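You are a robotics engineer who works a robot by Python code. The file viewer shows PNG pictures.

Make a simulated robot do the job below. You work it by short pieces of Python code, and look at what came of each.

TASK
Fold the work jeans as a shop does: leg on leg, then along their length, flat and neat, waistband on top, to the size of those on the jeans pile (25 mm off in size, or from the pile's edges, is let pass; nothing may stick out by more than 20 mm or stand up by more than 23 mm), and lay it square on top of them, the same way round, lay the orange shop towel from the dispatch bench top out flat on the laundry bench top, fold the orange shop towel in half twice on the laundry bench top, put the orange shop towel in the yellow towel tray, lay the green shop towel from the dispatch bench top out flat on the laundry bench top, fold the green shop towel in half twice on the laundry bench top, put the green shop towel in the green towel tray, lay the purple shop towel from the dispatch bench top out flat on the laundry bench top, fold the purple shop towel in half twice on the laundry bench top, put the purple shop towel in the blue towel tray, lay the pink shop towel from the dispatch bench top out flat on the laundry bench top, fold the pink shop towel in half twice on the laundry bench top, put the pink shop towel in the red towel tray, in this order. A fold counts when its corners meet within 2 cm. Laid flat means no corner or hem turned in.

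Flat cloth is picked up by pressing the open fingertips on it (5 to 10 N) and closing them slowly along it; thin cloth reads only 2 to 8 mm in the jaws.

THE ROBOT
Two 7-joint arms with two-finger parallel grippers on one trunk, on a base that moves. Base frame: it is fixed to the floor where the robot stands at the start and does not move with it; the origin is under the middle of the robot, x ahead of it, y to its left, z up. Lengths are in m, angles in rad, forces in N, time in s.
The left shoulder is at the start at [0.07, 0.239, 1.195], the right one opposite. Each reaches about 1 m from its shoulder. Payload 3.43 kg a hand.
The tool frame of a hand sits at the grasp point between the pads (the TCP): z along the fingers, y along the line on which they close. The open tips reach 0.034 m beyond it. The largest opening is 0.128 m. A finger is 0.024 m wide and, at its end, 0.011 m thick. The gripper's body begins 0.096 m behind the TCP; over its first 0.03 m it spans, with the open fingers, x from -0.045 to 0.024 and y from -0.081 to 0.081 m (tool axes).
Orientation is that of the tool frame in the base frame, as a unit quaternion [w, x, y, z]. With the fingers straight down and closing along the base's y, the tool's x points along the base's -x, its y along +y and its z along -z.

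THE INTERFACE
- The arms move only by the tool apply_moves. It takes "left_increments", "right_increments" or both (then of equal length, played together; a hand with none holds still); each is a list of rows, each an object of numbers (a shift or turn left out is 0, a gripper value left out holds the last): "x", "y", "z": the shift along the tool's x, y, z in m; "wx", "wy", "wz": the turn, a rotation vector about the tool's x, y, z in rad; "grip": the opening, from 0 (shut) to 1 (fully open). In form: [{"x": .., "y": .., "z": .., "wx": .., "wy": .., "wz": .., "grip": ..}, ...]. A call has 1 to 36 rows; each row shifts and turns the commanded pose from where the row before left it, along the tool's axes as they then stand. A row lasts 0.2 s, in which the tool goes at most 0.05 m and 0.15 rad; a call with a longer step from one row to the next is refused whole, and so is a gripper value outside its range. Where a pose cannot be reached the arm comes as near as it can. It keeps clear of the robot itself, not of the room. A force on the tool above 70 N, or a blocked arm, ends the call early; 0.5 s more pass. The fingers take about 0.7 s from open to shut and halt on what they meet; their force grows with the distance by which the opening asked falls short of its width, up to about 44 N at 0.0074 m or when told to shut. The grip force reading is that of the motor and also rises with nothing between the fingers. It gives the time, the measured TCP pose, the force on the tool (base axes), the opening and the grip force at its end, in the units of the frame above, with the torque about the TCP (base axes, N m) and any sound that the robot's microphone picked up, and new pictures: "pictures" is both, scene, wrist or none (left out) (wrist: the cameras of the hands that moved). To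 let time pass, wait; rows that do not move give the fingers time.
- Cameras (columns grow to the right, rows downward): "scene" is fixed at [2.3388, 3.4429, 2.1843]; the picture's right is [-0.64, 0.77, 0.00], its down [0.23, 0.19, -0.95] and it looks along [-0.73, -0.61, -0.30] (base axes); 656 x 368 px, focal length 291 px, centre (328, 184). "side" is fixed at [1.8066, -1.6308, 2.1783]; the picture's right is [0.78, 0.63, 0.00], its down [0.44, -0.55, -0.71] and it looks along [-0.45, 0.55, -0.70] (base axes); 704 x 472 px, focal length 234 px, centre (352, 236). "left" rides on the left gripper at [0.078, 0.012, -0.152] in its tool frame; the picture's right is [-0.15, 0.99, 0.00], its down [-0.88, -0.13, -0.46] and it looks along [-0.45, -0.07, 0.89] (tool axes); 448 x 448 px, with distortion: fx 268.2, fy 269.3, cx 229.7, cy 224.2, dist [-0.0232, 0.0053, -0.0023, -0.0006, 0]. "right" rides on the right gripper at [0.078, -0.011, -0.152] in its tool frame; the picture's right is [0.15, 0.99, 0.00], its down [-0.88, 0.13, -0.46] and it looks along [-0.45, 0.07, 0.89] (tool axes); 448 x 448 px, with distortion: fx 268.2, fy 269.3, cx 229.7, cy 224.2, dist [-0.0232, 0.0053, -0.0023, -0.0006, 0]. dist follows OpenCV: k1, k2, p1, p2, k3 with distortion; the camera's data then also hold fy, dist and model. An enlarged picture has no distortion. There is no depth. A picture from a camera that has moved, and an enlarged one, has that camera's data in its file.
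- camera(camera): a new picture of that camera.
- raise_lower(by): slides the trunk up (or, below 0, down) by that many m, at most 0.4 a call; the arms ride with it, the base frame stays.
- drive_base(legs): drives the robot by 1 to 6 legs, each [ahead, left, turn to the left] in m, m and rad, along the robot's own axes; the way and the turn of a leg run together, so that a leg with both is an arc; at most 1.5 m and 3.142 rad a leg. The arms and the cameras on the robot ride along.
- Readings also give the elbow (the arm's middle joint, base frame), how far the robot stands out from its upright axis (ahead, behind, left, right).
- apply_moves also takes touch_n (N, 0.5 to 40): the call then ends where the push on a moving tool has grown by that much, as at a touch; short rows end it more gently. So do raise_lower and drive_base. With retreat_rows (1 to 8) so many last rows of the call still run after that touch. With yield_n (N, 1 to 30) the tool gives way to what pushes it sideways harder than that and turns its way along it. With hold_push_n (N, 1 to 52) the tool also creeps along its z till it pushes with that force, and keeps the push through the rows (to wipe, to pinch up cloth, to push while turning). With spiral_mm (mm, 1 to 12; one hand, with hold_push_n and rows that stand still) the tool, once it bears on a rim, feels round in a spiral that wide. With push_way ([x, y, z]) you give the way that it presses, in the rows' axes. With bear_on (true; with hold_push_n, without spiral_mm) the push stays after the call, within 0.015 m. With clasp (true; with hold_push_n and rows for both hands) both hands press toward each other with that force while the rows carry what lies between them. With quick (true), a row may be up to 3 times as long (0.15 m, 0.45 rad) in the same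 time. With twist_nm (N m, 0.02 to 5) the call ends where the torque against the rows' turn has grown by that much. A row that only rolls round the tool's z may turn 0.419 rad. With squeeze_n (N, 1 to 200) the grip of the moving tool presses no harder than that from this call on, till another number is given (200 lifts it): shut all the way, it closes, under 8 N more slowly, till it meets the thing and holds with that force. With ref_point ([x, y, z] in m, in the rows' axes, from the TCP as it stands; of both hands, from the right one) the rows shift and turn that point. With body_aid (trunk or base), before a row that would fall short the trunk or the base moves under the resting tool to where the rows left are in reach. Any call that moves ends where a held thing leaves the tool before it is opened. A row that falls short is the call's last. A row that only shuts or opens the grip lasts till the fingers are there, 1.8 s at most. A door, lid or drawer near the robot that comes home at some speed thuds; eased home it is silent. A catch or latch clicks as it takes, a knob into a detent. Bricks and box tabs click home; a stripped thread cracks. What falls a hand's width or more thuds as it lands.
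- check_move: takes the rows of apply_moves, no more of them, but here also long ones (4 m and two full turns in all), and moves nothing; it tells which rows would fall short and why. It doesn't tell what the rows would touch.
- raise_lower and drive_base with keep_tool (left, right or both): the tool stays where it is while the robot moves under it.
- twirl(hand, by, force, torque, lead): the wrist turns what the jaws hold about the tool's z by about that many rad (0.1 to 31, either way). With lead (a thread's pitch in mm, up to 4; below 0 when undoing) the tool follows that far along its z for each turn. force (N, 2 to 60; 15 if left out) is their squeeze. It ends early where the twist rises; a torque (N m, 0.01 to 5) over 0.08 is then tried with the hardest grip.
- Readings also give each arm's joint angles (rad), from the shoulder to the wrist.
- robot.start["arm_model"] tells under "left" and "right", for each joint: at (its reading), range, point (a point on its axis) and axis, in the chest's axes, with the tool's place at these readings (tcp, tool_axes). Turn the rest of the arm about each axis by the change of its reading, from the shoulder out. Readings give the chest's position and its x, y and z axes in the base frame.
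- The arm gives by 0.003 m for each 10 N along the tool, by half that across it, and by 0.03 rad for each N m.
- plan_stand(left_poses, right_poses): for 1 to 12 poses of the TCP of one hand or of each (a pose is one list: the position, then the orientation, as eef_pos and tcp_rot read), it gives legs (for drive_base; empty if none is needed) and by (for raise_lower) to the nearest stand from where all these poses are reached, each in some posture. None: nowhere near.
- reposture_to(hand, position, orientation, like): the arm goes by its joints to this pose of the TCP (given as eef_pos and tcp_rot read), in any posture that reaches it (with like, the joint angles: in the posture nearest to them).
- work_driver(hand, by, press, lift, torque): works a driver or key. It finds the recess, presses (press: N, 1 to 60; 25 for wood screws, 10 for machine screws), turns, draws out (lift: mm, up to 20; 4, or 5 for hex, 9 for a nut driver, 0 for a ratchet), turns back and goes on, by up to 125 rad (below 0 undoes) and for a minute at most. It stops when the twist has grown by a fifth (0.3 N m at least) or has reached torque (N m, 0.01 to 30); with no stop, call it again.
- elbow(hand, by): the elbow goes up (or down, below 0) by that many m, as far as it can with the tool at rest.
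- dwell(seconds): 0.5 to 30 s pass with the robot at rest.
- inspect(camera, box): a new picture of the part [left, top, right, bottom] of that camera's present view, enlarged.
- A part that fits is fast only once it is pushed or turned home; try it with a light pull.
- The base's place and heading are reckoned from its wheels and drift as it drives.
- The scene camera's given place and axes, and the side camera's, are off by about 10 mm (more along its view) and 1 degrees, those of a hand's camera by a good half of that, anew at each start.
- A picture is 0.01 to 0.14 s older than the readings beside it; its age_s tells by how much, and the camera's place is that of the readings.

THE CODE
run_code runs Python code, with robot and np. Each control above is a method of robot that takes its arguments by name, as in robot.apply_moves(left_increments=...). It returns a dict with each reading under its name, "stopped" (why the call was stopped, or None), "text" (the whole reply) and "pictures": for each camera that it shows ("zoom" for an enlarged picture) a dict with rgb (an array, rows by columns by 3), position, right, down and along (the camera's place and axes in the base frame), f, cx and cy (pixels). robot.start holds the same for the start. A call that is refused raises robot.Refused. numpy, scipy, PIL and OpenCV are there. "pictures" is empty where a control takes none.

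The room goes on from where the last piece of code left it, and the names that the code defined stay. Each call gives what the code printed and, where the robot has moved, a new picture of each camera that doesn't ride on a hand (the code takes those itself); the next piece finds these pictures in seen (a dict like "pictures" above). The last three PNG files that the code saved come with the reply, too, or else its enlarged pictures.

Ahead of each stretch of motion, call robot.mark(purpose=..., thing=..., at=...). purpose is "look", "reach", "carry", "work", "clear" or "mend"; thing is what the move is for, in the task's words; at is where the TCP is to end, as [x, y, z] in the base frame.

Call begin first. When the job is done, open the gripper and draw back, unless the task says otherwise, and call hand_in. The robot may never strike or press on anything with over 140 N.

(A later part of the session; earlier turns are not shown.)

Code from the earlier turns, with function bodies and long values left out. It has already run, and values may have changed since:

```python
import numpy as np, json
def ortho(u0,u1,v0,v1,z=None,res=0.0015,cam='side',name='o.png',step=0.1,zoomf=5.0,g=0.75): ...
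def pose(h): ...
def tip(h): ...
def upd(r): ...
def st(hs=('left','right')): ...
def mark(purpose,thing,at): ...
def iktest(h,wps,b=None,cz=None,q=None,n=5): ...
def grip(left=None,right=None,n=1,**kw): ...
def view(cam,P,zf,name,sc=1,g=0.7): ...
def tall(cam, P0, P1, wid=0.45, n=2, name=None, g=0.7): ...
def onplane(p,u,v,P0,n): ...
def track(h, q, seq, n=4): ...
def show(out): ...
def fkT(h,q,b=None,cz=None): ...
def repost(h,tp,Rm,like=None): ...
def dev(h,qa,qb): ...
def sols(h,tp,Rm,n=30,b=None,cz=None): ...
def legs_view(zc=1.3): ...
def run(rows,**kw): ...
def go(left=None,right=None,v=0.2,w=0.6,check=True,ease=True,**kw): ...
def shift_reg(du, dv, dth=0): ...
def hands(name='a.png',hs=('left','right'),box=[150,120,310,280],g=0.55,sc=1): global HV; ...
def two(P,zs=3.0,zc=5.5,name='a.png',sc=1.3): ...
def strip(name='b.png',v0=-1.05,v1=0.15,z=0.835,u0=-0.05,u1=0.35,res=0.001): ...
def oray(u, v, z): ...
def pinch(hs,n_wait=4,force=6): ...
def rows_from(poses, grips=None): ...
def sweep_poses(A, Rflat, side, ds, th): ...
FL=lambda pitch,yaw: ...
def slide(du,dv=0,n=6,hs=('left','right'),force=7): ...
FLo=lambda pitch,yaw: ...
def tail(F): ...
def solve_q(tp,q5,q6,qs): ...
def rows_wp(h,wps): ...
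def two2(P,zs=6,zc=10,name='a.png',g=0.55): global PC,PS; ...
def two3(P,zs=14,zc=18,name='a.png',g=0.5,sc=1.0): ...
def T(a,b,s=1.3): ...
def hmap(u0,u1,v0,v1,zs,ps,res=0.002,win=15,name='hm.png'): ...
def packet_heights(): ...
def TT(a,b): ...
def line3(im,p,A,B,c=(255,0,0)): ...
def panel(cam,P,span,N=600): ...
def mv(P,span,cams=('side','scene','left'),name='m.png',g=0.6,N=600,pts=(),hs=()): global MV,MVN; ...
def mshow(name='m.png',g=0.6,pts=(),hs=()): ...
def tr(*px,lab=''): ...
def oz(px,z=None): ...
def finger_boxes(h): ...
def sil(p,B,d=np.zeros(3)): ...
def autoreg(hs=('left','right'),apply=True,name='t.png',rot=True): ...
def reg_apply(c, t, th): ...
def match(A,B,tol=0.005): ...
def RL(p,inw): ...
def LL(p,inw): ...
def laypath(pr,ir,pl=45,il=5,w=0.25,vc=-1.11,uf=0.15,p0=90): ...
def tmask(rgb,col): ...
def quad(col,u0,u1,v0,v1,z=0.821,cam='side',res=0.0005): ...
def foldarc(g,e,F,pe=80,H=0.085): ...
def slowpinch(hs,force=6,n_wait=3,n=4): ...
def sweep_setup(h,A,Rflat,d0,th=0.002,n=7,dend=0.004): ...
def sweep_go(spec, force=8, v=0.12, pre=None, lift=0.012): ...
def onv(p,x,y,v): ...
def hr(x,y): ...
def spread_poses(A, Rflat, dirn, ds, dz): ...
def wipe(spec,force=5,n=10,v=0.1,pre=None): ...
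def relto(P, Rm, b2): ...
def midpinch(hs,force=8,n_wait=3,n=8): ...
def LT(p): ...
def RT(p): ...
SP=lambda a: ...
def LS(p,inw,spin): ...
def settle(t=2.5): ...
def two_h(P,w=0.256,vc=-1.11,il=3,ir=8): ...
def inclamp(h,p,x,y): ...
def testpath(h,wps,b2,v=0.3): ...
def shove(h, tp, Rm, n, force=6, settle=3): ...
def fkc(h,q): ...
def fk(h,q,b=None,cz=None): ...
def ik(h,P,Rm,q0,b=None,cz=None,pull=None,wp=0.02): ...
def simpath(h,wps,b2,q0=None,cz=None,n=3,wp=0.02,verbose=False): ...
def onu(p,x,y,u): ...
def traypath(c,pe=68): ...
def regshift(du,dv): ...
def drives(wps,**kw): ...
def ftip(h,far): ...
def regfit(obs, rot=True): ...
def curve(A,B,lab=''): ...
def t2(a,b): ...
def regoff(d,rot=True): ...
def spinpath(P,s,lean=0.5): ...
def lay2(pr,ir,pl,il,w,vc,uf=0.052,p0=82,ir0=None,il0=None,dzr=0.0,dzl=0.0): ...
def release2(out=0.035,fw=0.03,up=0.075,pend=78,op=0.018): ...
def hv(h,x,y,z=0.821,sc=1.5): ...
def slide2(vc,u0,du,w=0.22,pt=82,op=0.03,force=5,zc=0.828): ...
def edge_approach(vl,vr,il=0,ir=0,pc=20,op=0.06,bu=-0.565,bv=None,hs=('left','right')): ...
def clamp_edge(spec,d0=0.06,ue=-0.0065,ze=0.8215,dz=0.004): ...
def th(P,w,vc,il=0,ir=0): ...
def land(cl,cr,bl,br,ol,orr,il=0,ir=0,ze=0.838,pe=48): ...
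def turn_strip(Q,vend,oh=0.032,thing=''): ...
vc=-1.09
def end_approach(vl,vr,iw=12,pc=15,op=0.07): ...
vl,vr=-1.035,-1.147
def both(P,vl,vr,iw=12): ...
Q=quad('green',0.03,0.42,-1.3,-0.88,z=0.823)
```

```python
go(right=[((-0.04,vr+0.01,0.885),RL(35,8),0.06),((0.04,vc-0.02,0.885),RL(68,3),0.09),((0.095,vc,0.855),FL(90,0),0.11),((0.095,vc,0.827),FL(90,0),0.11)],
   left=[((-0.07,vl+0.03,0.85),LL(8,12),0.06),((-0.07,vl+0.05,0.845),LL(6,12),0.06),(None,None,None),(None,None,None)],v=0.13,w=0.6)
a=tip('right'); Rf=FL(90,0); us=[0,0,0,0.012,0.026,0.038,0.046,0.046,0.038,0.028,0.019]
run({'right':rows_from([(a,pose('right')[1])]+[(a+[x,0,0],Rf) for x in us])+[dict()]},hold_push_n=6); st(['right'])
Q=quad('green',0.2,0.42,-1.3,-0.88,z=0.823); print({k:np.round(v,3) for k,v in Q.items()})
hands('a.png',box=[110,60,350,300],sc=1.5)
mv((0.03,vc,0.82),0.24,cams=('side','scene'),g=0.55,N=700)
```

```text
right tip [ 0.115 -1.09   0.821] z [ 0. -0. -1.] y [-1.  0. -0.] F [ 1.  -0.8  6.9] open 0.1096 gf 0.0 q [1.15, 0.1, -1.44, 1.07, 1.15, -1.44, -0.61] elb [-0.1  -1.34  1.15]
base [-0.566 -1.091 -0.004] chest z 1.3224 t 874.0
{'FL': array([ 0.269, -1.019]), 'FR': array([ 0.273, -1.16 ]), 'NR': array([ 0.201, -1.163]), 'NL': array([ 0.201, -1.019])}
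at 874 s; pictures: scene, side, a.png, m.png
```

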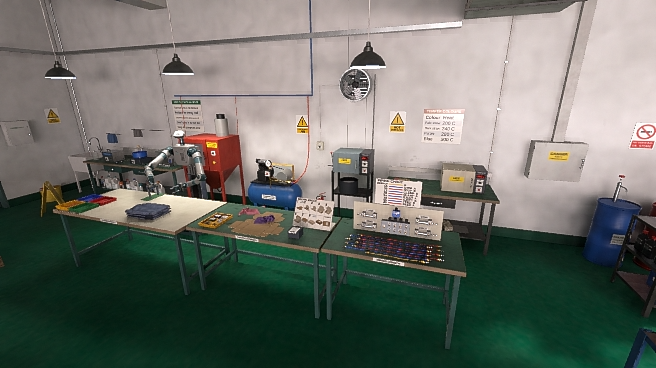

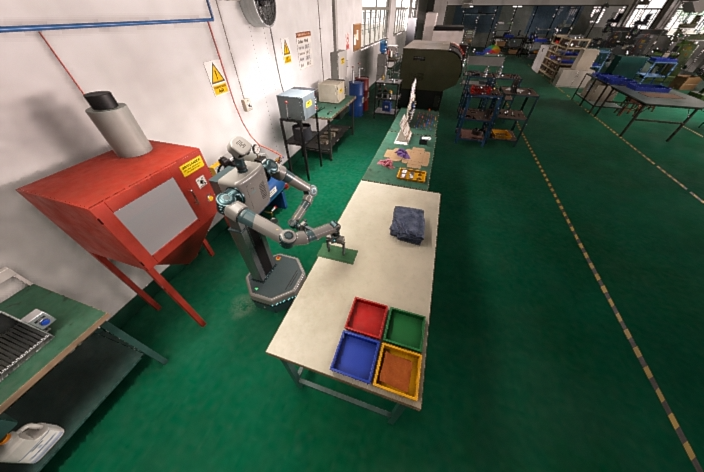

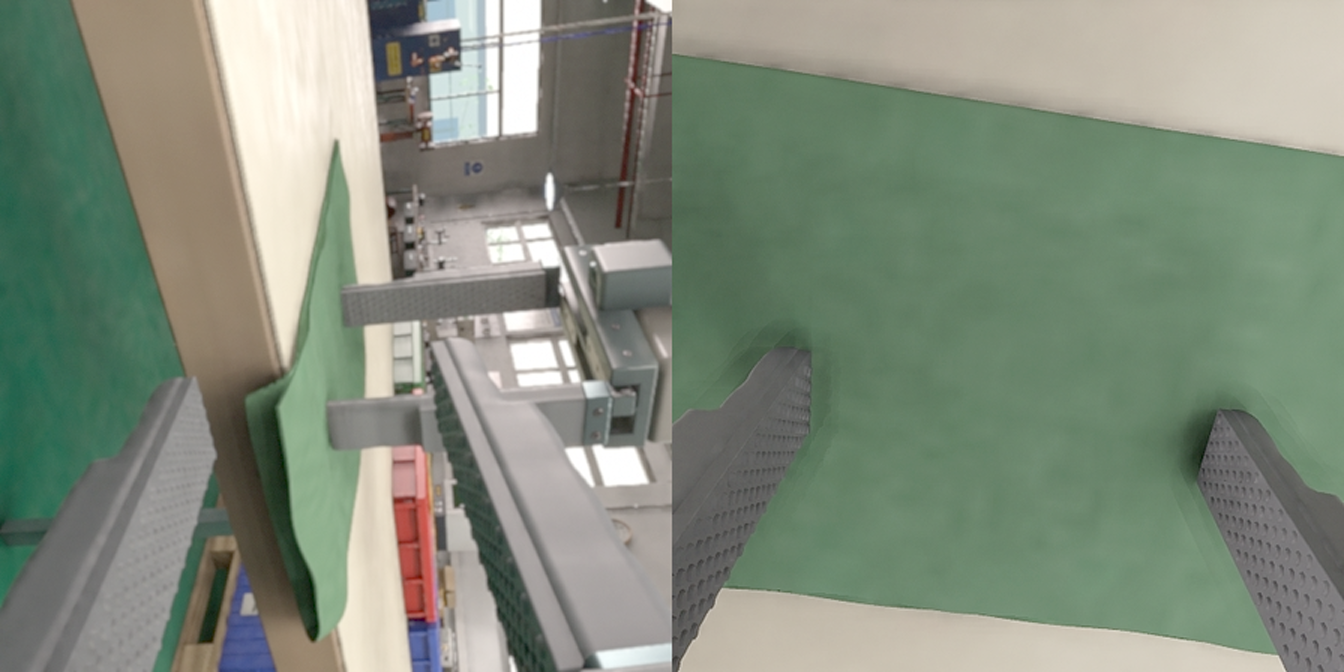

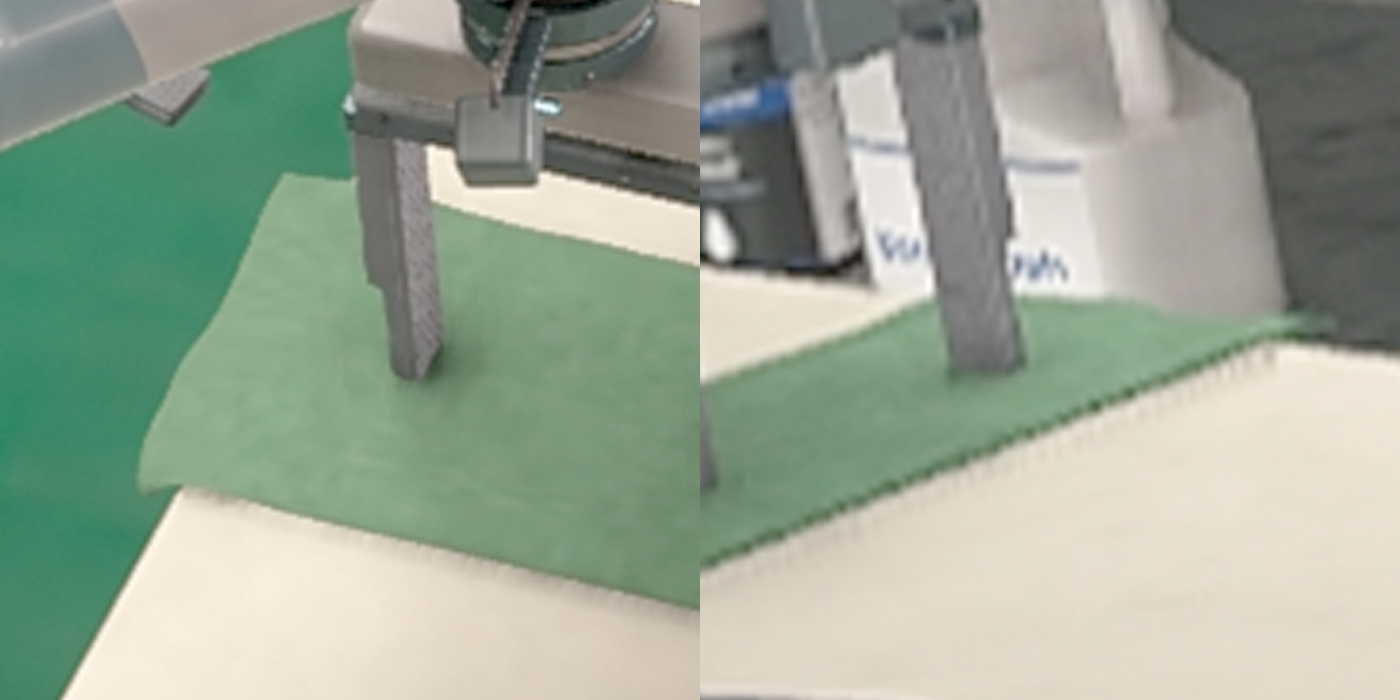

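```python
a=tip('right'); run({'right':rows_from([(a,pose('right')[1]),(a+[-0.004,0,0],Rf)])+[dict()]},hold_push_n=6)
def end_approach(vl,vr,iw=12,pc=3,op=0.055,keepleft=False):
    t=tip('right'); tl=tip('left')
    WR=[(t+[0,0,0.022],FL(88,0),0.11),((0.06,vr,0.885),RL(68,5),0.09),((-0.035,vr,0.875),RL(34,10),op),((-0.052,vr,0.836),RL(pc+7,iw),op),((-0.04,vr,0.824),RL(pc,iw),op),((-0.012,vr,0.82),RL(pc,iw),op)]
    WL=[(tl+[0,-0.005,0],None,None),((-0.02,vl+0.07,0.885),LL(50,8),op),((-0.045,vl+0.02,0.87),LL(30,10),op),((-0.052,vl,0.836),LL(pc+7,iw),op),((-0.04,vl,0.824),LL(pc,iw),op),((-0.012,vl,0.82),LL(pc,iw),op)]
    if keepleft: WL=[(None,None,None),(None,None,None),((-0.065,vl+0.025,0.838),None,op),((-0.052,vl,0.828),LL(pc,iw),op)]+WL[4:]
    go(left=WL,right=WR,v=0.13,w=0.55); st()
vl,vr=-1.036,-1.148
mark('reach','green shop towel',(-0.006,vc,0.823))
end_approach(vl,vr,keepleft=True)
hands('a.png',box=[150,130,310,290],sc=1.5)
mv((-0.02,vc,0.82),0.22,cams=('side',),g=0.55,N=750,hs=('left','right'))
```

```text
left tip [-0.012 -1.033  0.82 ] z [ 0.98 -0.21 -0.05] y [ 0.05 -0.    1.  ] F [0.7 0.7 0.8] open 0.0557 gf 0.0 q [0.64, 0.47, -1.89, 1.73, -1.06, -1.45, 0.43] elb [-0.27 -0.68  1.  ]
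right tip [-0.013 -1.15   0.816] z [ 0.98  0.21 -0.05] y [-0.05  0.   -1.  ] F [-1.  -0.   0.1] open 0.0546 gf 0.0 q [0.63, 0.48, -1.88, 1.73, -1.07, -1.42, 0.44] elb [-0.27 -1.5   1.  ]
base [-0.566 -1.091 -0.004] chest z 1.3213 t 878.9
at 879 s; pictures: scene, side, a.png, m.png
```

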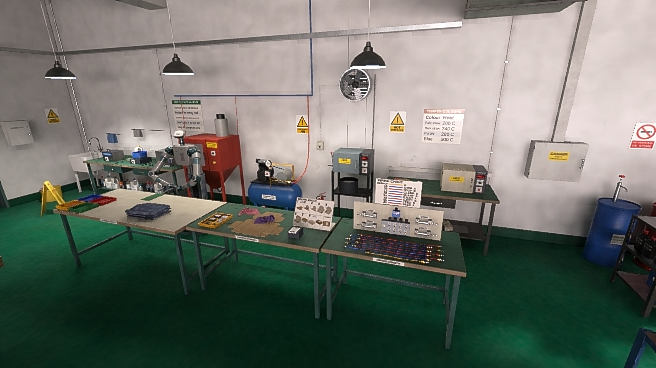

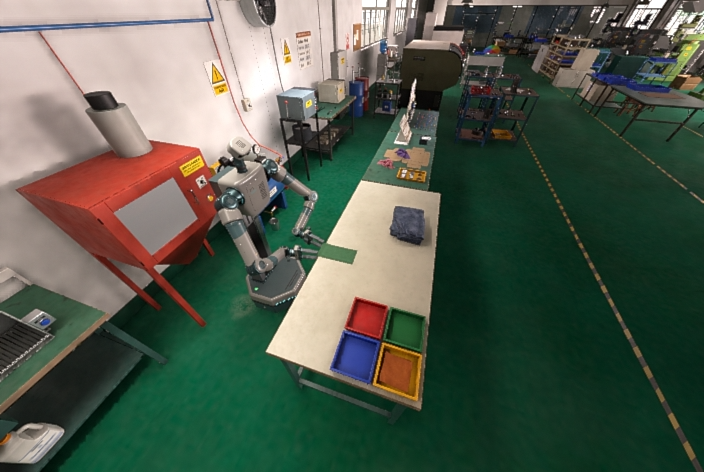

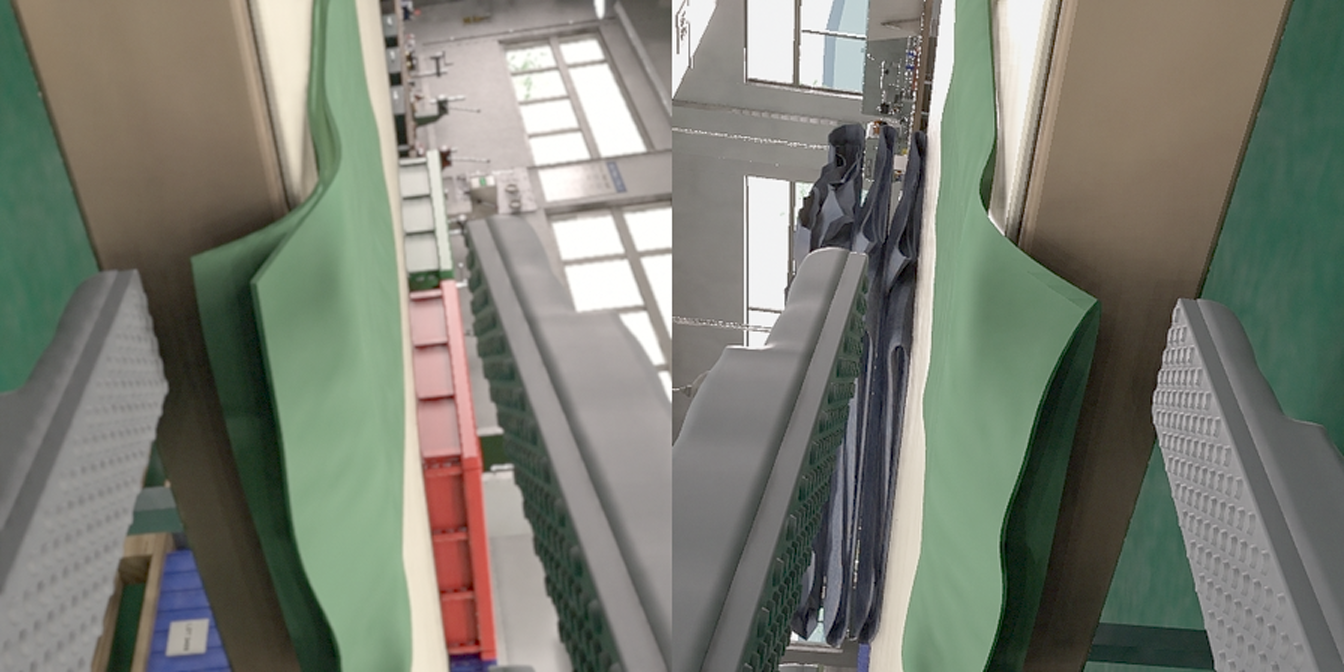

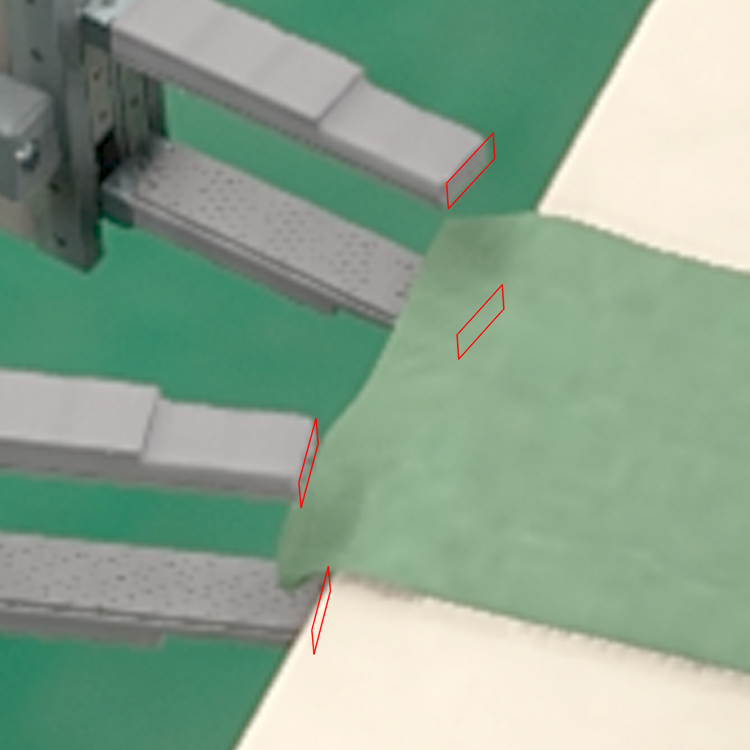

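```python
go(**both([(-0.0055,0.82,2,0.055),(-0.006,0.828,0,0.042),(-0.007,0.836,0,0.022)],vl,vr),v=0.025,w=0.4); st()
hands('a.png',box=[170,150,290,270],sc=1.5)
```

```text
left tip [-0.005 -1.039  0.836] z [ 0.98 -0.21 -0.  ] y [ 0. -0.  1.] F [-0.2  0.6  0.2] open 0.0223 gf 0.0 q [0.65, 0.46, -1.88, 1.73, -1.09, -1.46, 0.42] elb [-0.26 -0.69  1.  ]
right tip [-0.006 -1.145  0.838] z [ 0.98  0.21 -0.  ] y [-0.  0. -1.] F [-0.1 -1.  -0.4] open 0.0218 gf 0.0 q [0.65, 0.48, -1.88, 1.75, -1.1, -1.44, 0.42] elb [-0.26 -1.5   1.  ]
base [-0.566 -1.091 -0.004] chest z 1.3227 t 880.5
at 881 s; pictures: scene, side, a.png
```

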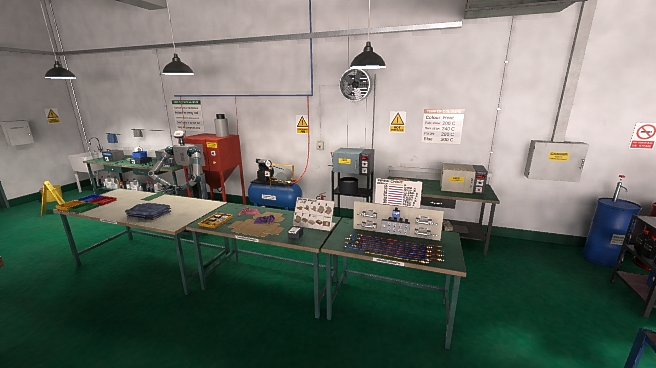

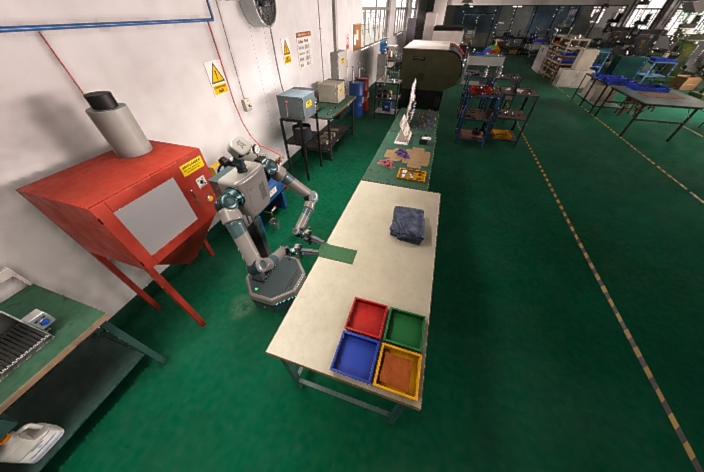

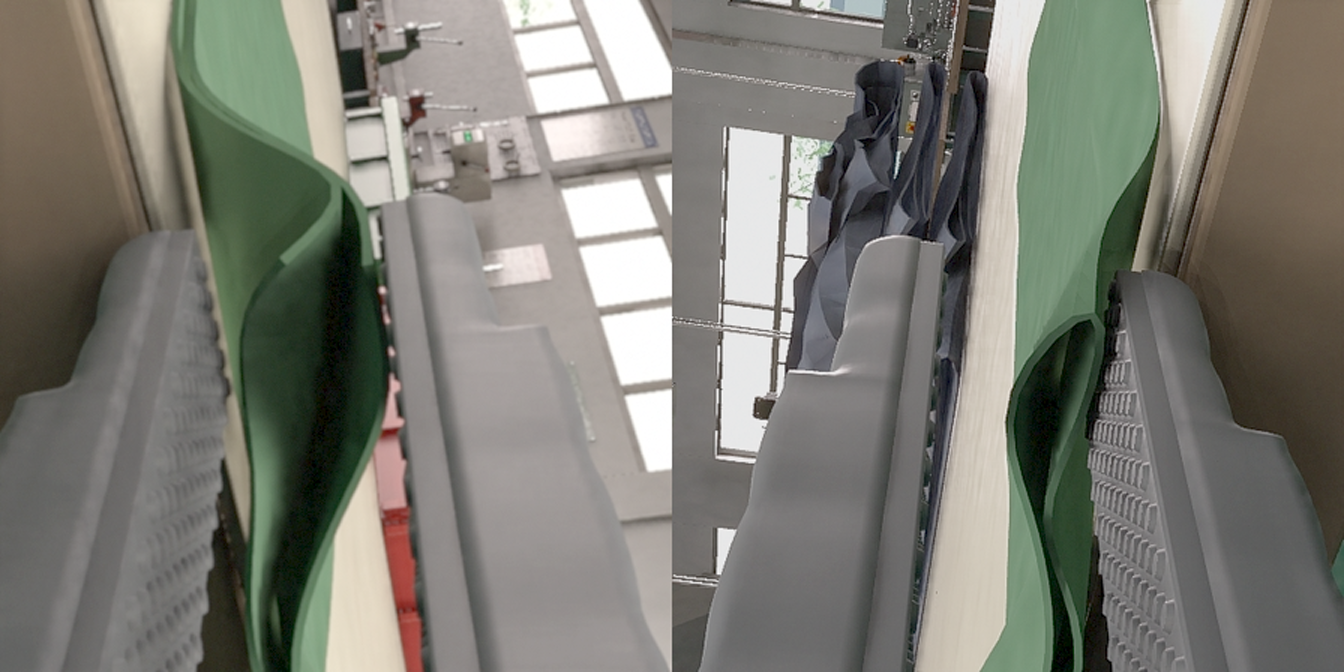

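```python
st()
hands('a.png',sc=1.5)
```

```text
left tip [-0.005 -1.039  0.836] z [ 0.98 -0.21 -0.  ] y [ 0. -0.  1.] F [-0.2  0.6  0.2] open 0.0223 gf 0.0 q [0.65, 0.46, -1.88, 1.73, -1.09, -1.46, 0.42] elb [-0.26 -0.69  1.  ]
right tip [-0.006 -1.145  0.838] z [ 0.98  0.21 -0.  ] y [-0.  0. -1.] F [-0.1 -1.  -0.4] open 0.0218 gf 0.0 q [0.65, 0.48, -1.88, 1.75, -1.1, -1.44, 0.42] elb [-0.26 -1.5   1.  ]
base [-0.566 -1.091 -0.004] chest z 1.3227 t 880.5
at 881 s; pictures: a.png
```

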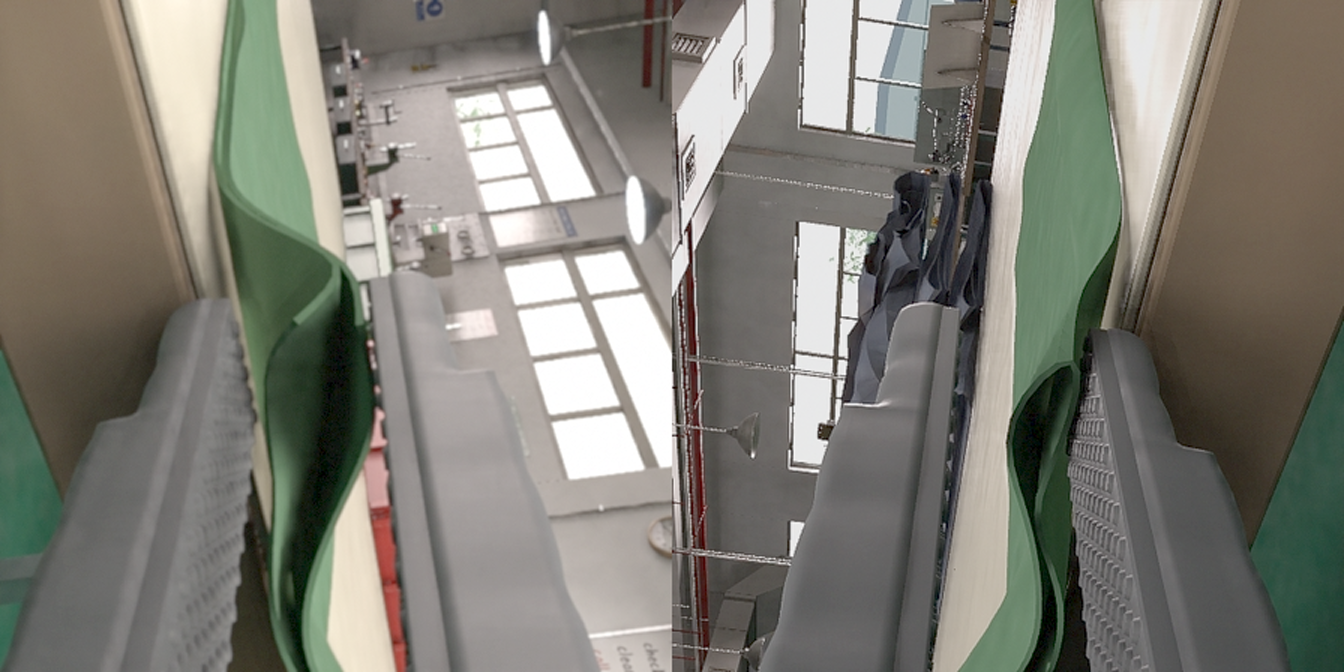

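```python
mv((0.0,-1.04,0.83),0.14,cams=('side','scene','left'),name='m.png')
```

```text
at 881 s; pictures: m.png
```

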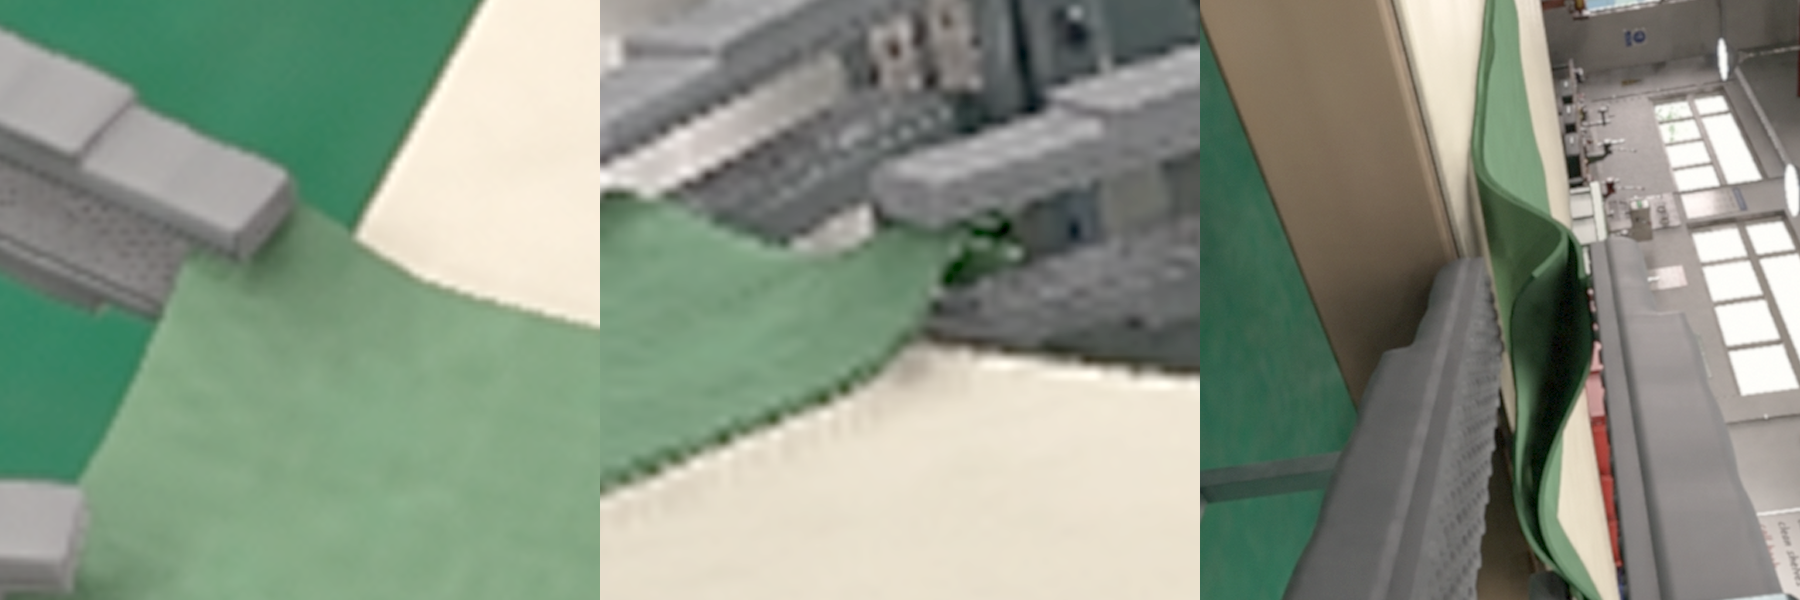

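```python
vl,vr,vc=-1.036,-1.148,-1.09
mark('work','green shop towel',(-0.04,vr,0.826))
W=dict(left=[((-0.006,-1.039,0.833),LL(0,12),0.015),((-0.007,-1.039,0.830),LL(0,12),0.008),((-0.007,-1.039,0.827),LL(0,12),0.0)],
       right=[((-0.006,-1.145,0.834),RL(0,12),0.015),((-0.006,-1.145,0.830),RL(0,12),0.008),((-0.006,-1.145,0.827),RL(0,12),0.0)])
rows={h:rows_wp(h,W[h])[h]+[dict(),dict()] for h in W}
run(rows); st()
hands('a.png',sc=1.5)
mv((0.0,-1.09,0.83),0.22,cams=('side','scene'),name='m.png')
```

```text
left tip [-0.009 -1.039  0.827] z [ 0.98 -0.21 -0.  ] y [0. 0. 1.] F [ 0.  -0.2  0. ] open 0.0026 gf 44.0 q [0.63, 0.46, -1.88, 1.71, -1.1, -1.46, 0.44] elb [-0.27 -0.69  1.  ]
right tip [-0.006 -1.146  0.827] z [0.98 0.2  0.  ] y [ 0. -0. -1.] F [ 0.2 -0.2 -0.4] open 0.0027 gf 44.1 q [0.63, 0.47, -1.88, 1.7, -1.11, -1.45, 0.44] elb [-0.27 -1.49  0.99]
base [-0.566 -1.091 -0.004] chest z 1.3227 t 882.1
at 882 s; pictures: scene, side, a.png, m.png
```

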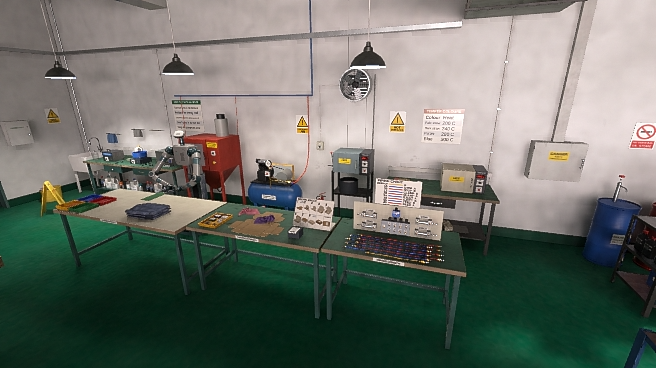

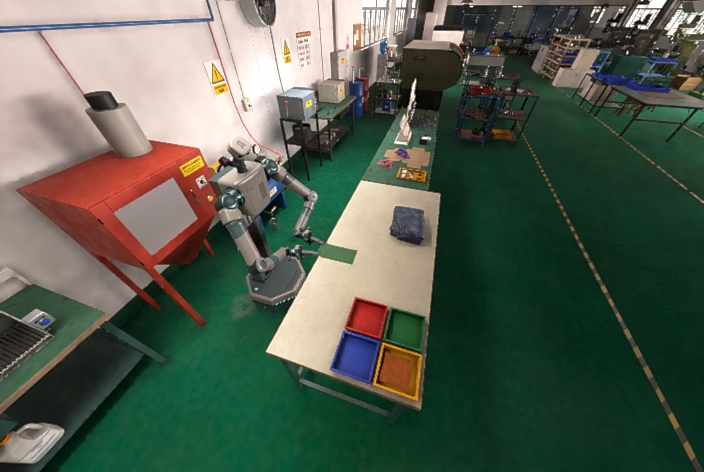

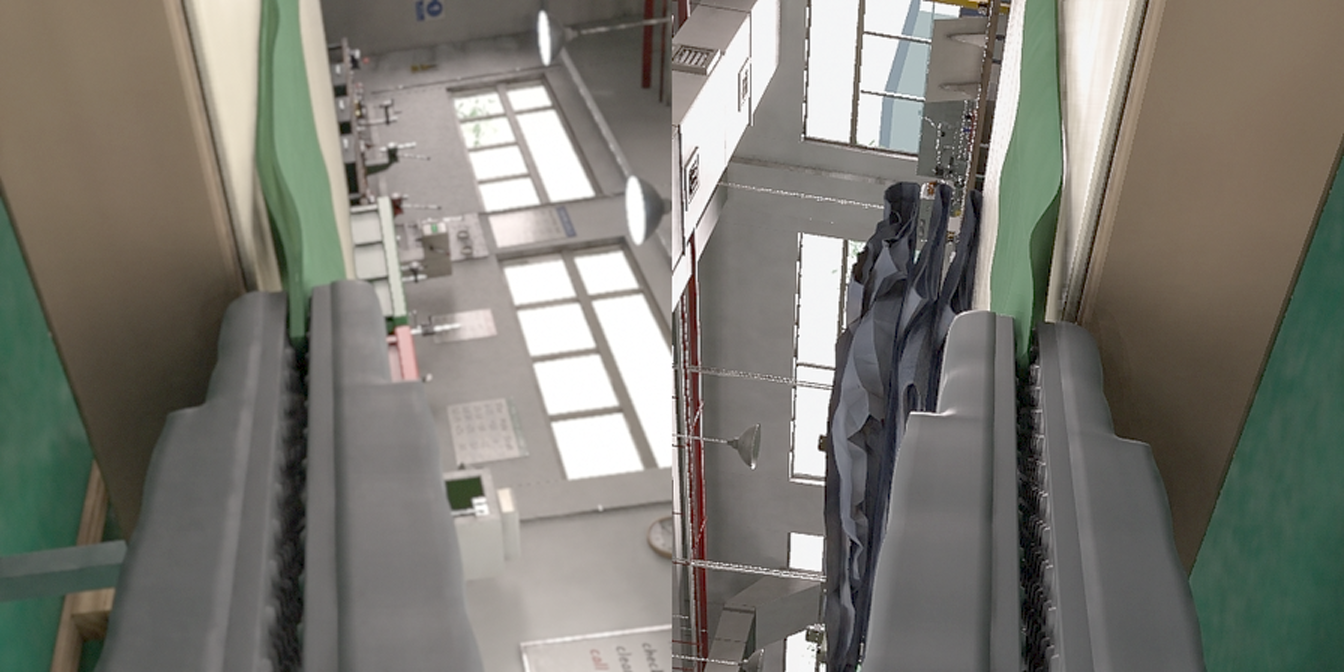

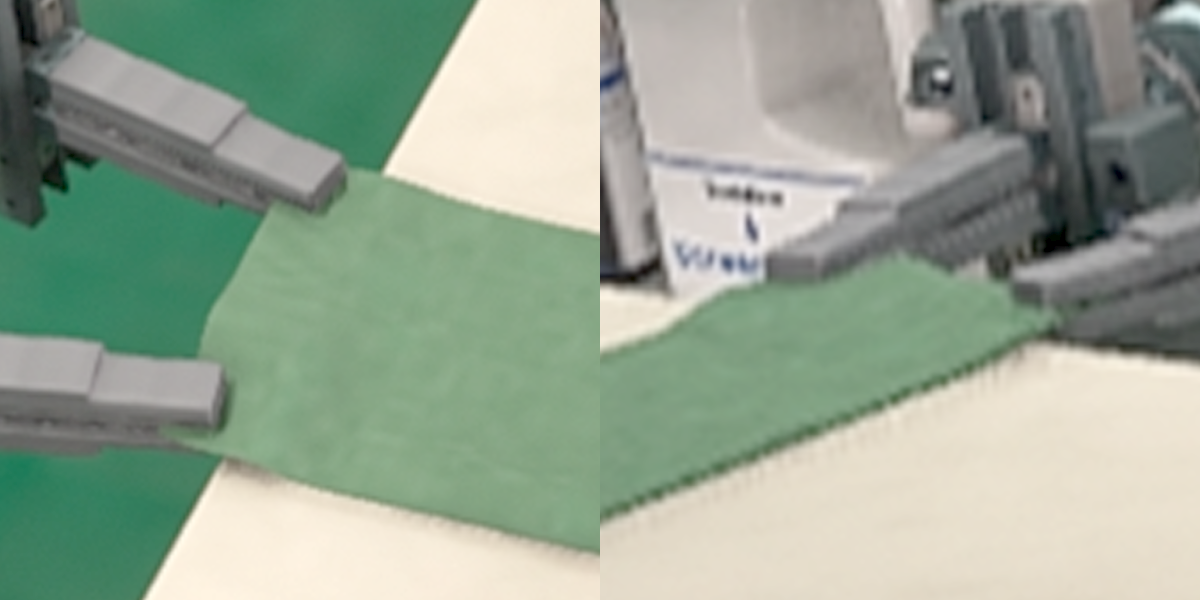

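```python
Q=quad('green',0.03,0.40,-1.25,-0.93); print({k:np.round(v,3) for k,v in Q.items()})
ortho(-0.08,0.36,-1.26,-0.92,z=0.822,res=0.0006,step=0.05)
```

```text
{'FL': array([ 0.263, -1.016]), 'FR': array([ 0.267, -1.16 ]), 'NR': array([ 0.031, -1.163]), 'NL': array([ 0.031, -1.019])}
at 882 s; pictures: o.png
```

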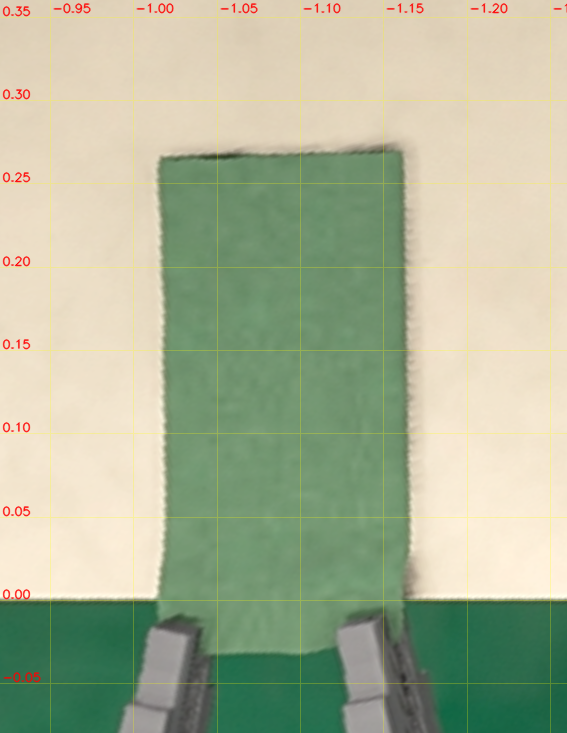

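```python
P1=[(-0.003,0.845,27),(0.025,0.90,48),(0.065,1.0,72),(0.075,1.07,84),(0.058,1.108,88)]
P2=[(0.078,1.088,90),(0.10,1.06,90),(0.152,1.005,89),(0.228,0.945,85)]
vc=-1.0925; w=0.108
mark('work','green shop towel',(0.228,vc-w/2,0.979))
P1b=[(-0.005,0.842,18)]+P1[1:]
go(**th(P1b,w,vc,12,12),v=0.13,w=0.55); st()
mv((0.06,vc,0.96),0.42,cams=('side','scene'),name='m.png')
```

```text
left tip [ 0.059 -1.037  1.105] z [ 0.04 -0.21 -0.98] y [1.   0.   0.04] F [ 0.7 -0.6 -0.6] open 0.0026 gf 43.9 q [1.5, 0.48, -1.34, 1.71, 1.57, -1.57, -0.35] elb [-0.1  -0.68  1.3 ]
right tip [ 0.058 -1.148  1.107] z [ 0.03  0.21 -0.98] y [-1.   -0.   -0.04] F [ 0.5  0.2 -0.4] open 0.0027 gf 43.6 q [1.5, 0.48, -1.33, 1.71, 1.57, -1.57, -0.36] elb [-0.1  -1.5   1.31]
base [-0.566 -1.091 -0.004] chest z 1.3241 t 886.4
at 887 s; pictures: scene, side, m.png
```

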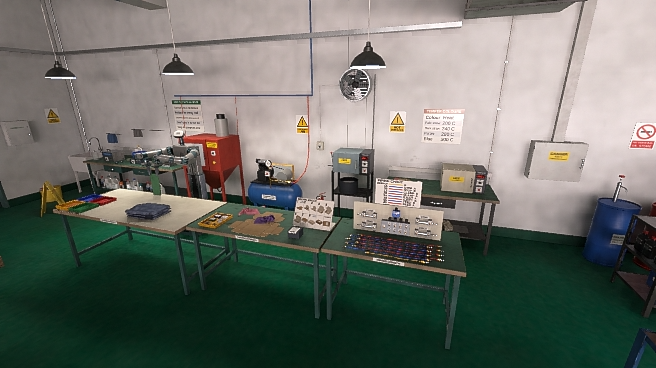

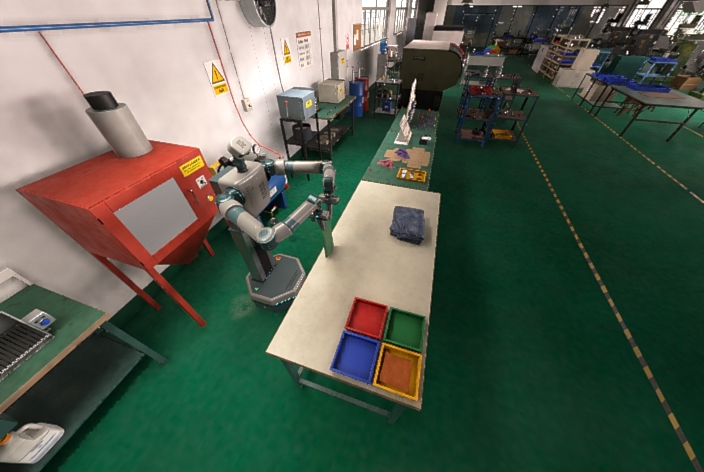

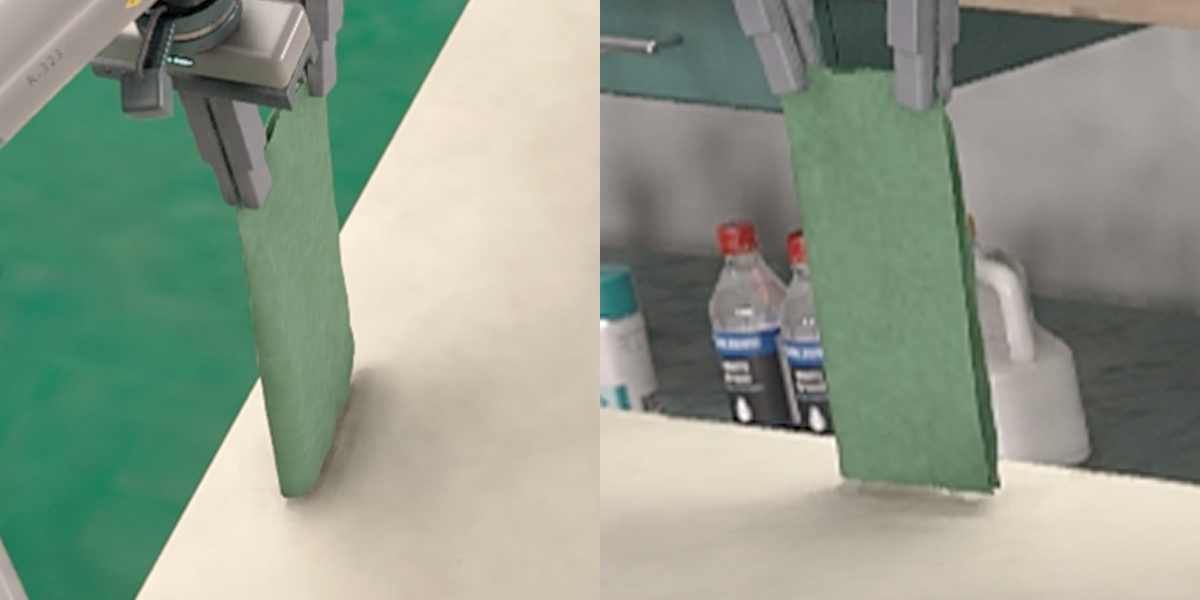

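```python
go(**th(P2,w,vc,12,12),v=0.11,w=0.55); st()
mv((0.15,vc,0.86),0.32,cams=('side','scene'),name='m.png')
hands('a.png',box=[60,60,400,400],sc=1.5)
```

```text
left tip [ 0.227 -1.04   0.947] z [ 0.09 -0.2  -0.97] y [ 1.   -0.    0.09] F [0.  0.1 0.2] open 0.0026 gf 43.8 q [1.34, 0.22, -1.39, 0.94, 1.42, -1.34, -0.89] elb [-0.08 -0.79  1.23]
right tip [ 0.228 -1.145  0.949] z [ 0.09  0.2  -0.98] y [-1.    0.   -0.09] F [ 0.2  0.3 -0.5] open 0.0027 gf 44.0 q [1.35, 0.22, -1.4, 0.93, 1.42, -1.34, -0.9] elb [-0.08 -1.39  1.24]
base [-0.566 -1.091 -0.004] chest z 1.3222 t 892.0
at 892 s; pictures: scene, side, m.png, a.png
```

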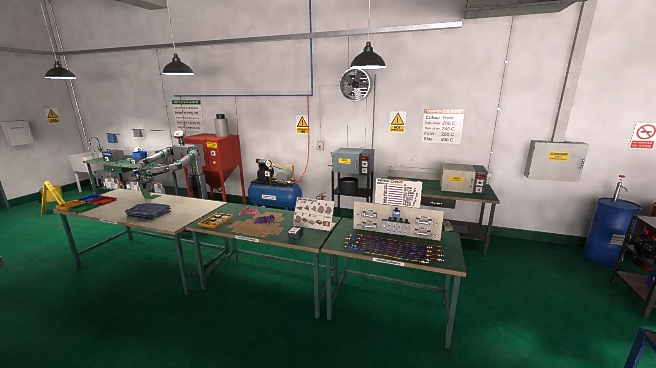

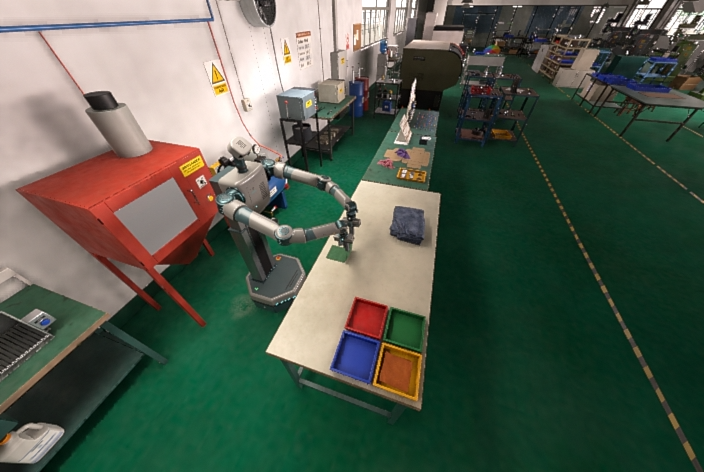

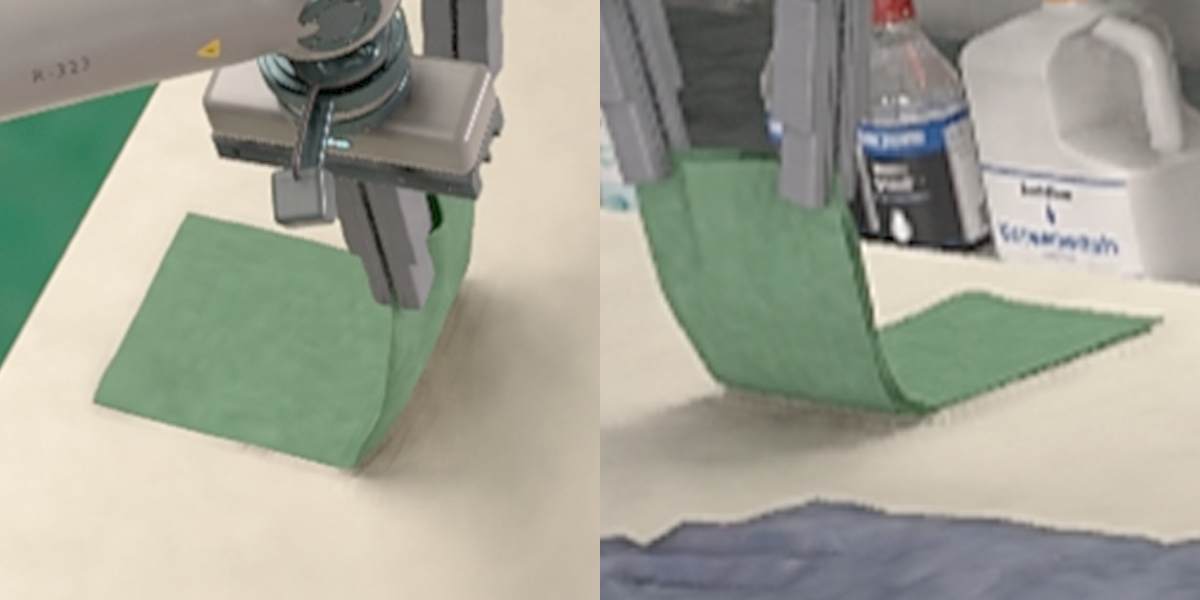

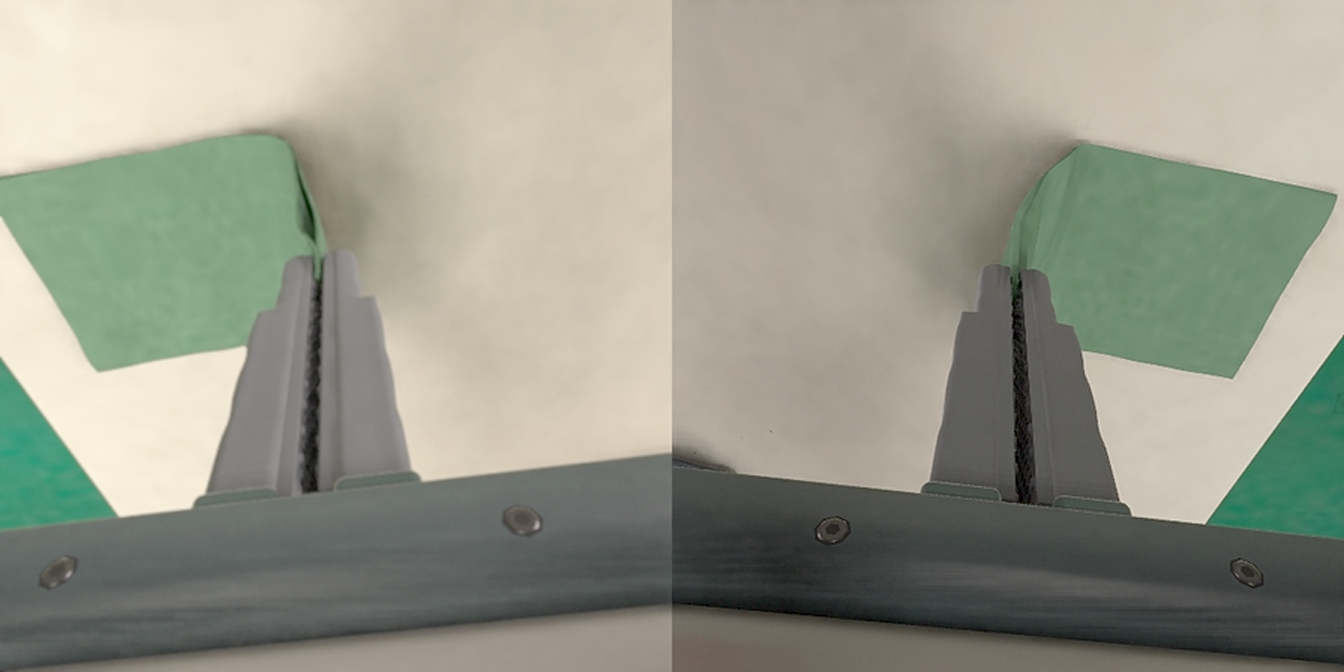

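```python
print('left cam: L',np.round(hv('left',100,372,0.823),4))
print('right cam: R',np.round(hv('right',1234,378,0.824),4),'L',np.round(hv('right',1337,196,0.823),4))
print('side L',np.round(oz((188,213),0.823),4),'R',np.round(oz((94,402),0.824),4))
# held corners relative to tips
for h in ('left','right'): print(h,np.round(tip(h),4))
print(np.round(hv('left',60,440,0.819),3),np.round(hv('left',118,516,0.819),3),np.round(hv('right',1210,521,0.819),3),np.round(hv('right',1340,340,0.819),3))
```

```text
left cam: L [ 0.0616 -1.1635  0.823 ]
right cam: R [ 0.0565 -1.0208  0.824 ] L [ 0.0579 -1.1637  0.823 ]
side L [ 0.0548 -1.0187  0.823 ] R [ 0.0581 -1.1644  0.824 ]
left [ 0.2268 -1.0404  0.9472]
right [ 0.2284 -1.1448  0.9486]
[ 1.000e-03 -1.227e+00  8.190e-01] [ 0.003 -1.338  0.819] [ 0.001 -0.838  0.819] [ 1.000e-03 -1.067e+00  8.190e-01]
at 892 s; pictures: none, as the robot has not moved
```

```python
mark('work','green shop towel',(0.055,-1.147,0.865))
land((0.056,-1.020),(0.059,-1.164),0.018,0.018,0.0205,0.017,12,12)
mv((0.12,vc,0.83),0.26,cams=('side','scene'),name='m.png')
hands('a.png',box=[130,110,330,310],sc=1.5)
```

```text
left tip [ 0.077 -1.04   0.838] z [ 0.65 -0.21 -0.73] y [0.75 0.   0.67] F [-0.   0.4  0. ] open 0.0028 gf 43.9 q [0.96, 0.54, -1.61, 1.9, 0.22, -1.15, -0.01] elb [-0.18 -0.66  1.11]
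right tip [ 0.078 -1.147  0.836] z [ 0.65  0.21 -0.73] y [-0.75  0.01 -0.67] F [0.1 0.4 0.1] open 0.0027 gf 44.0 q [0.96, 0.55, -1.61, 1.9, 0.22, -1.13, -0.02] elb [-0.18 -1.53  1.1 ]
base [-0.566 -1.091 -0.004] chest z 1.3223 t 895.1
at 895 s; pictures: scene, side, m.png, a.png
```

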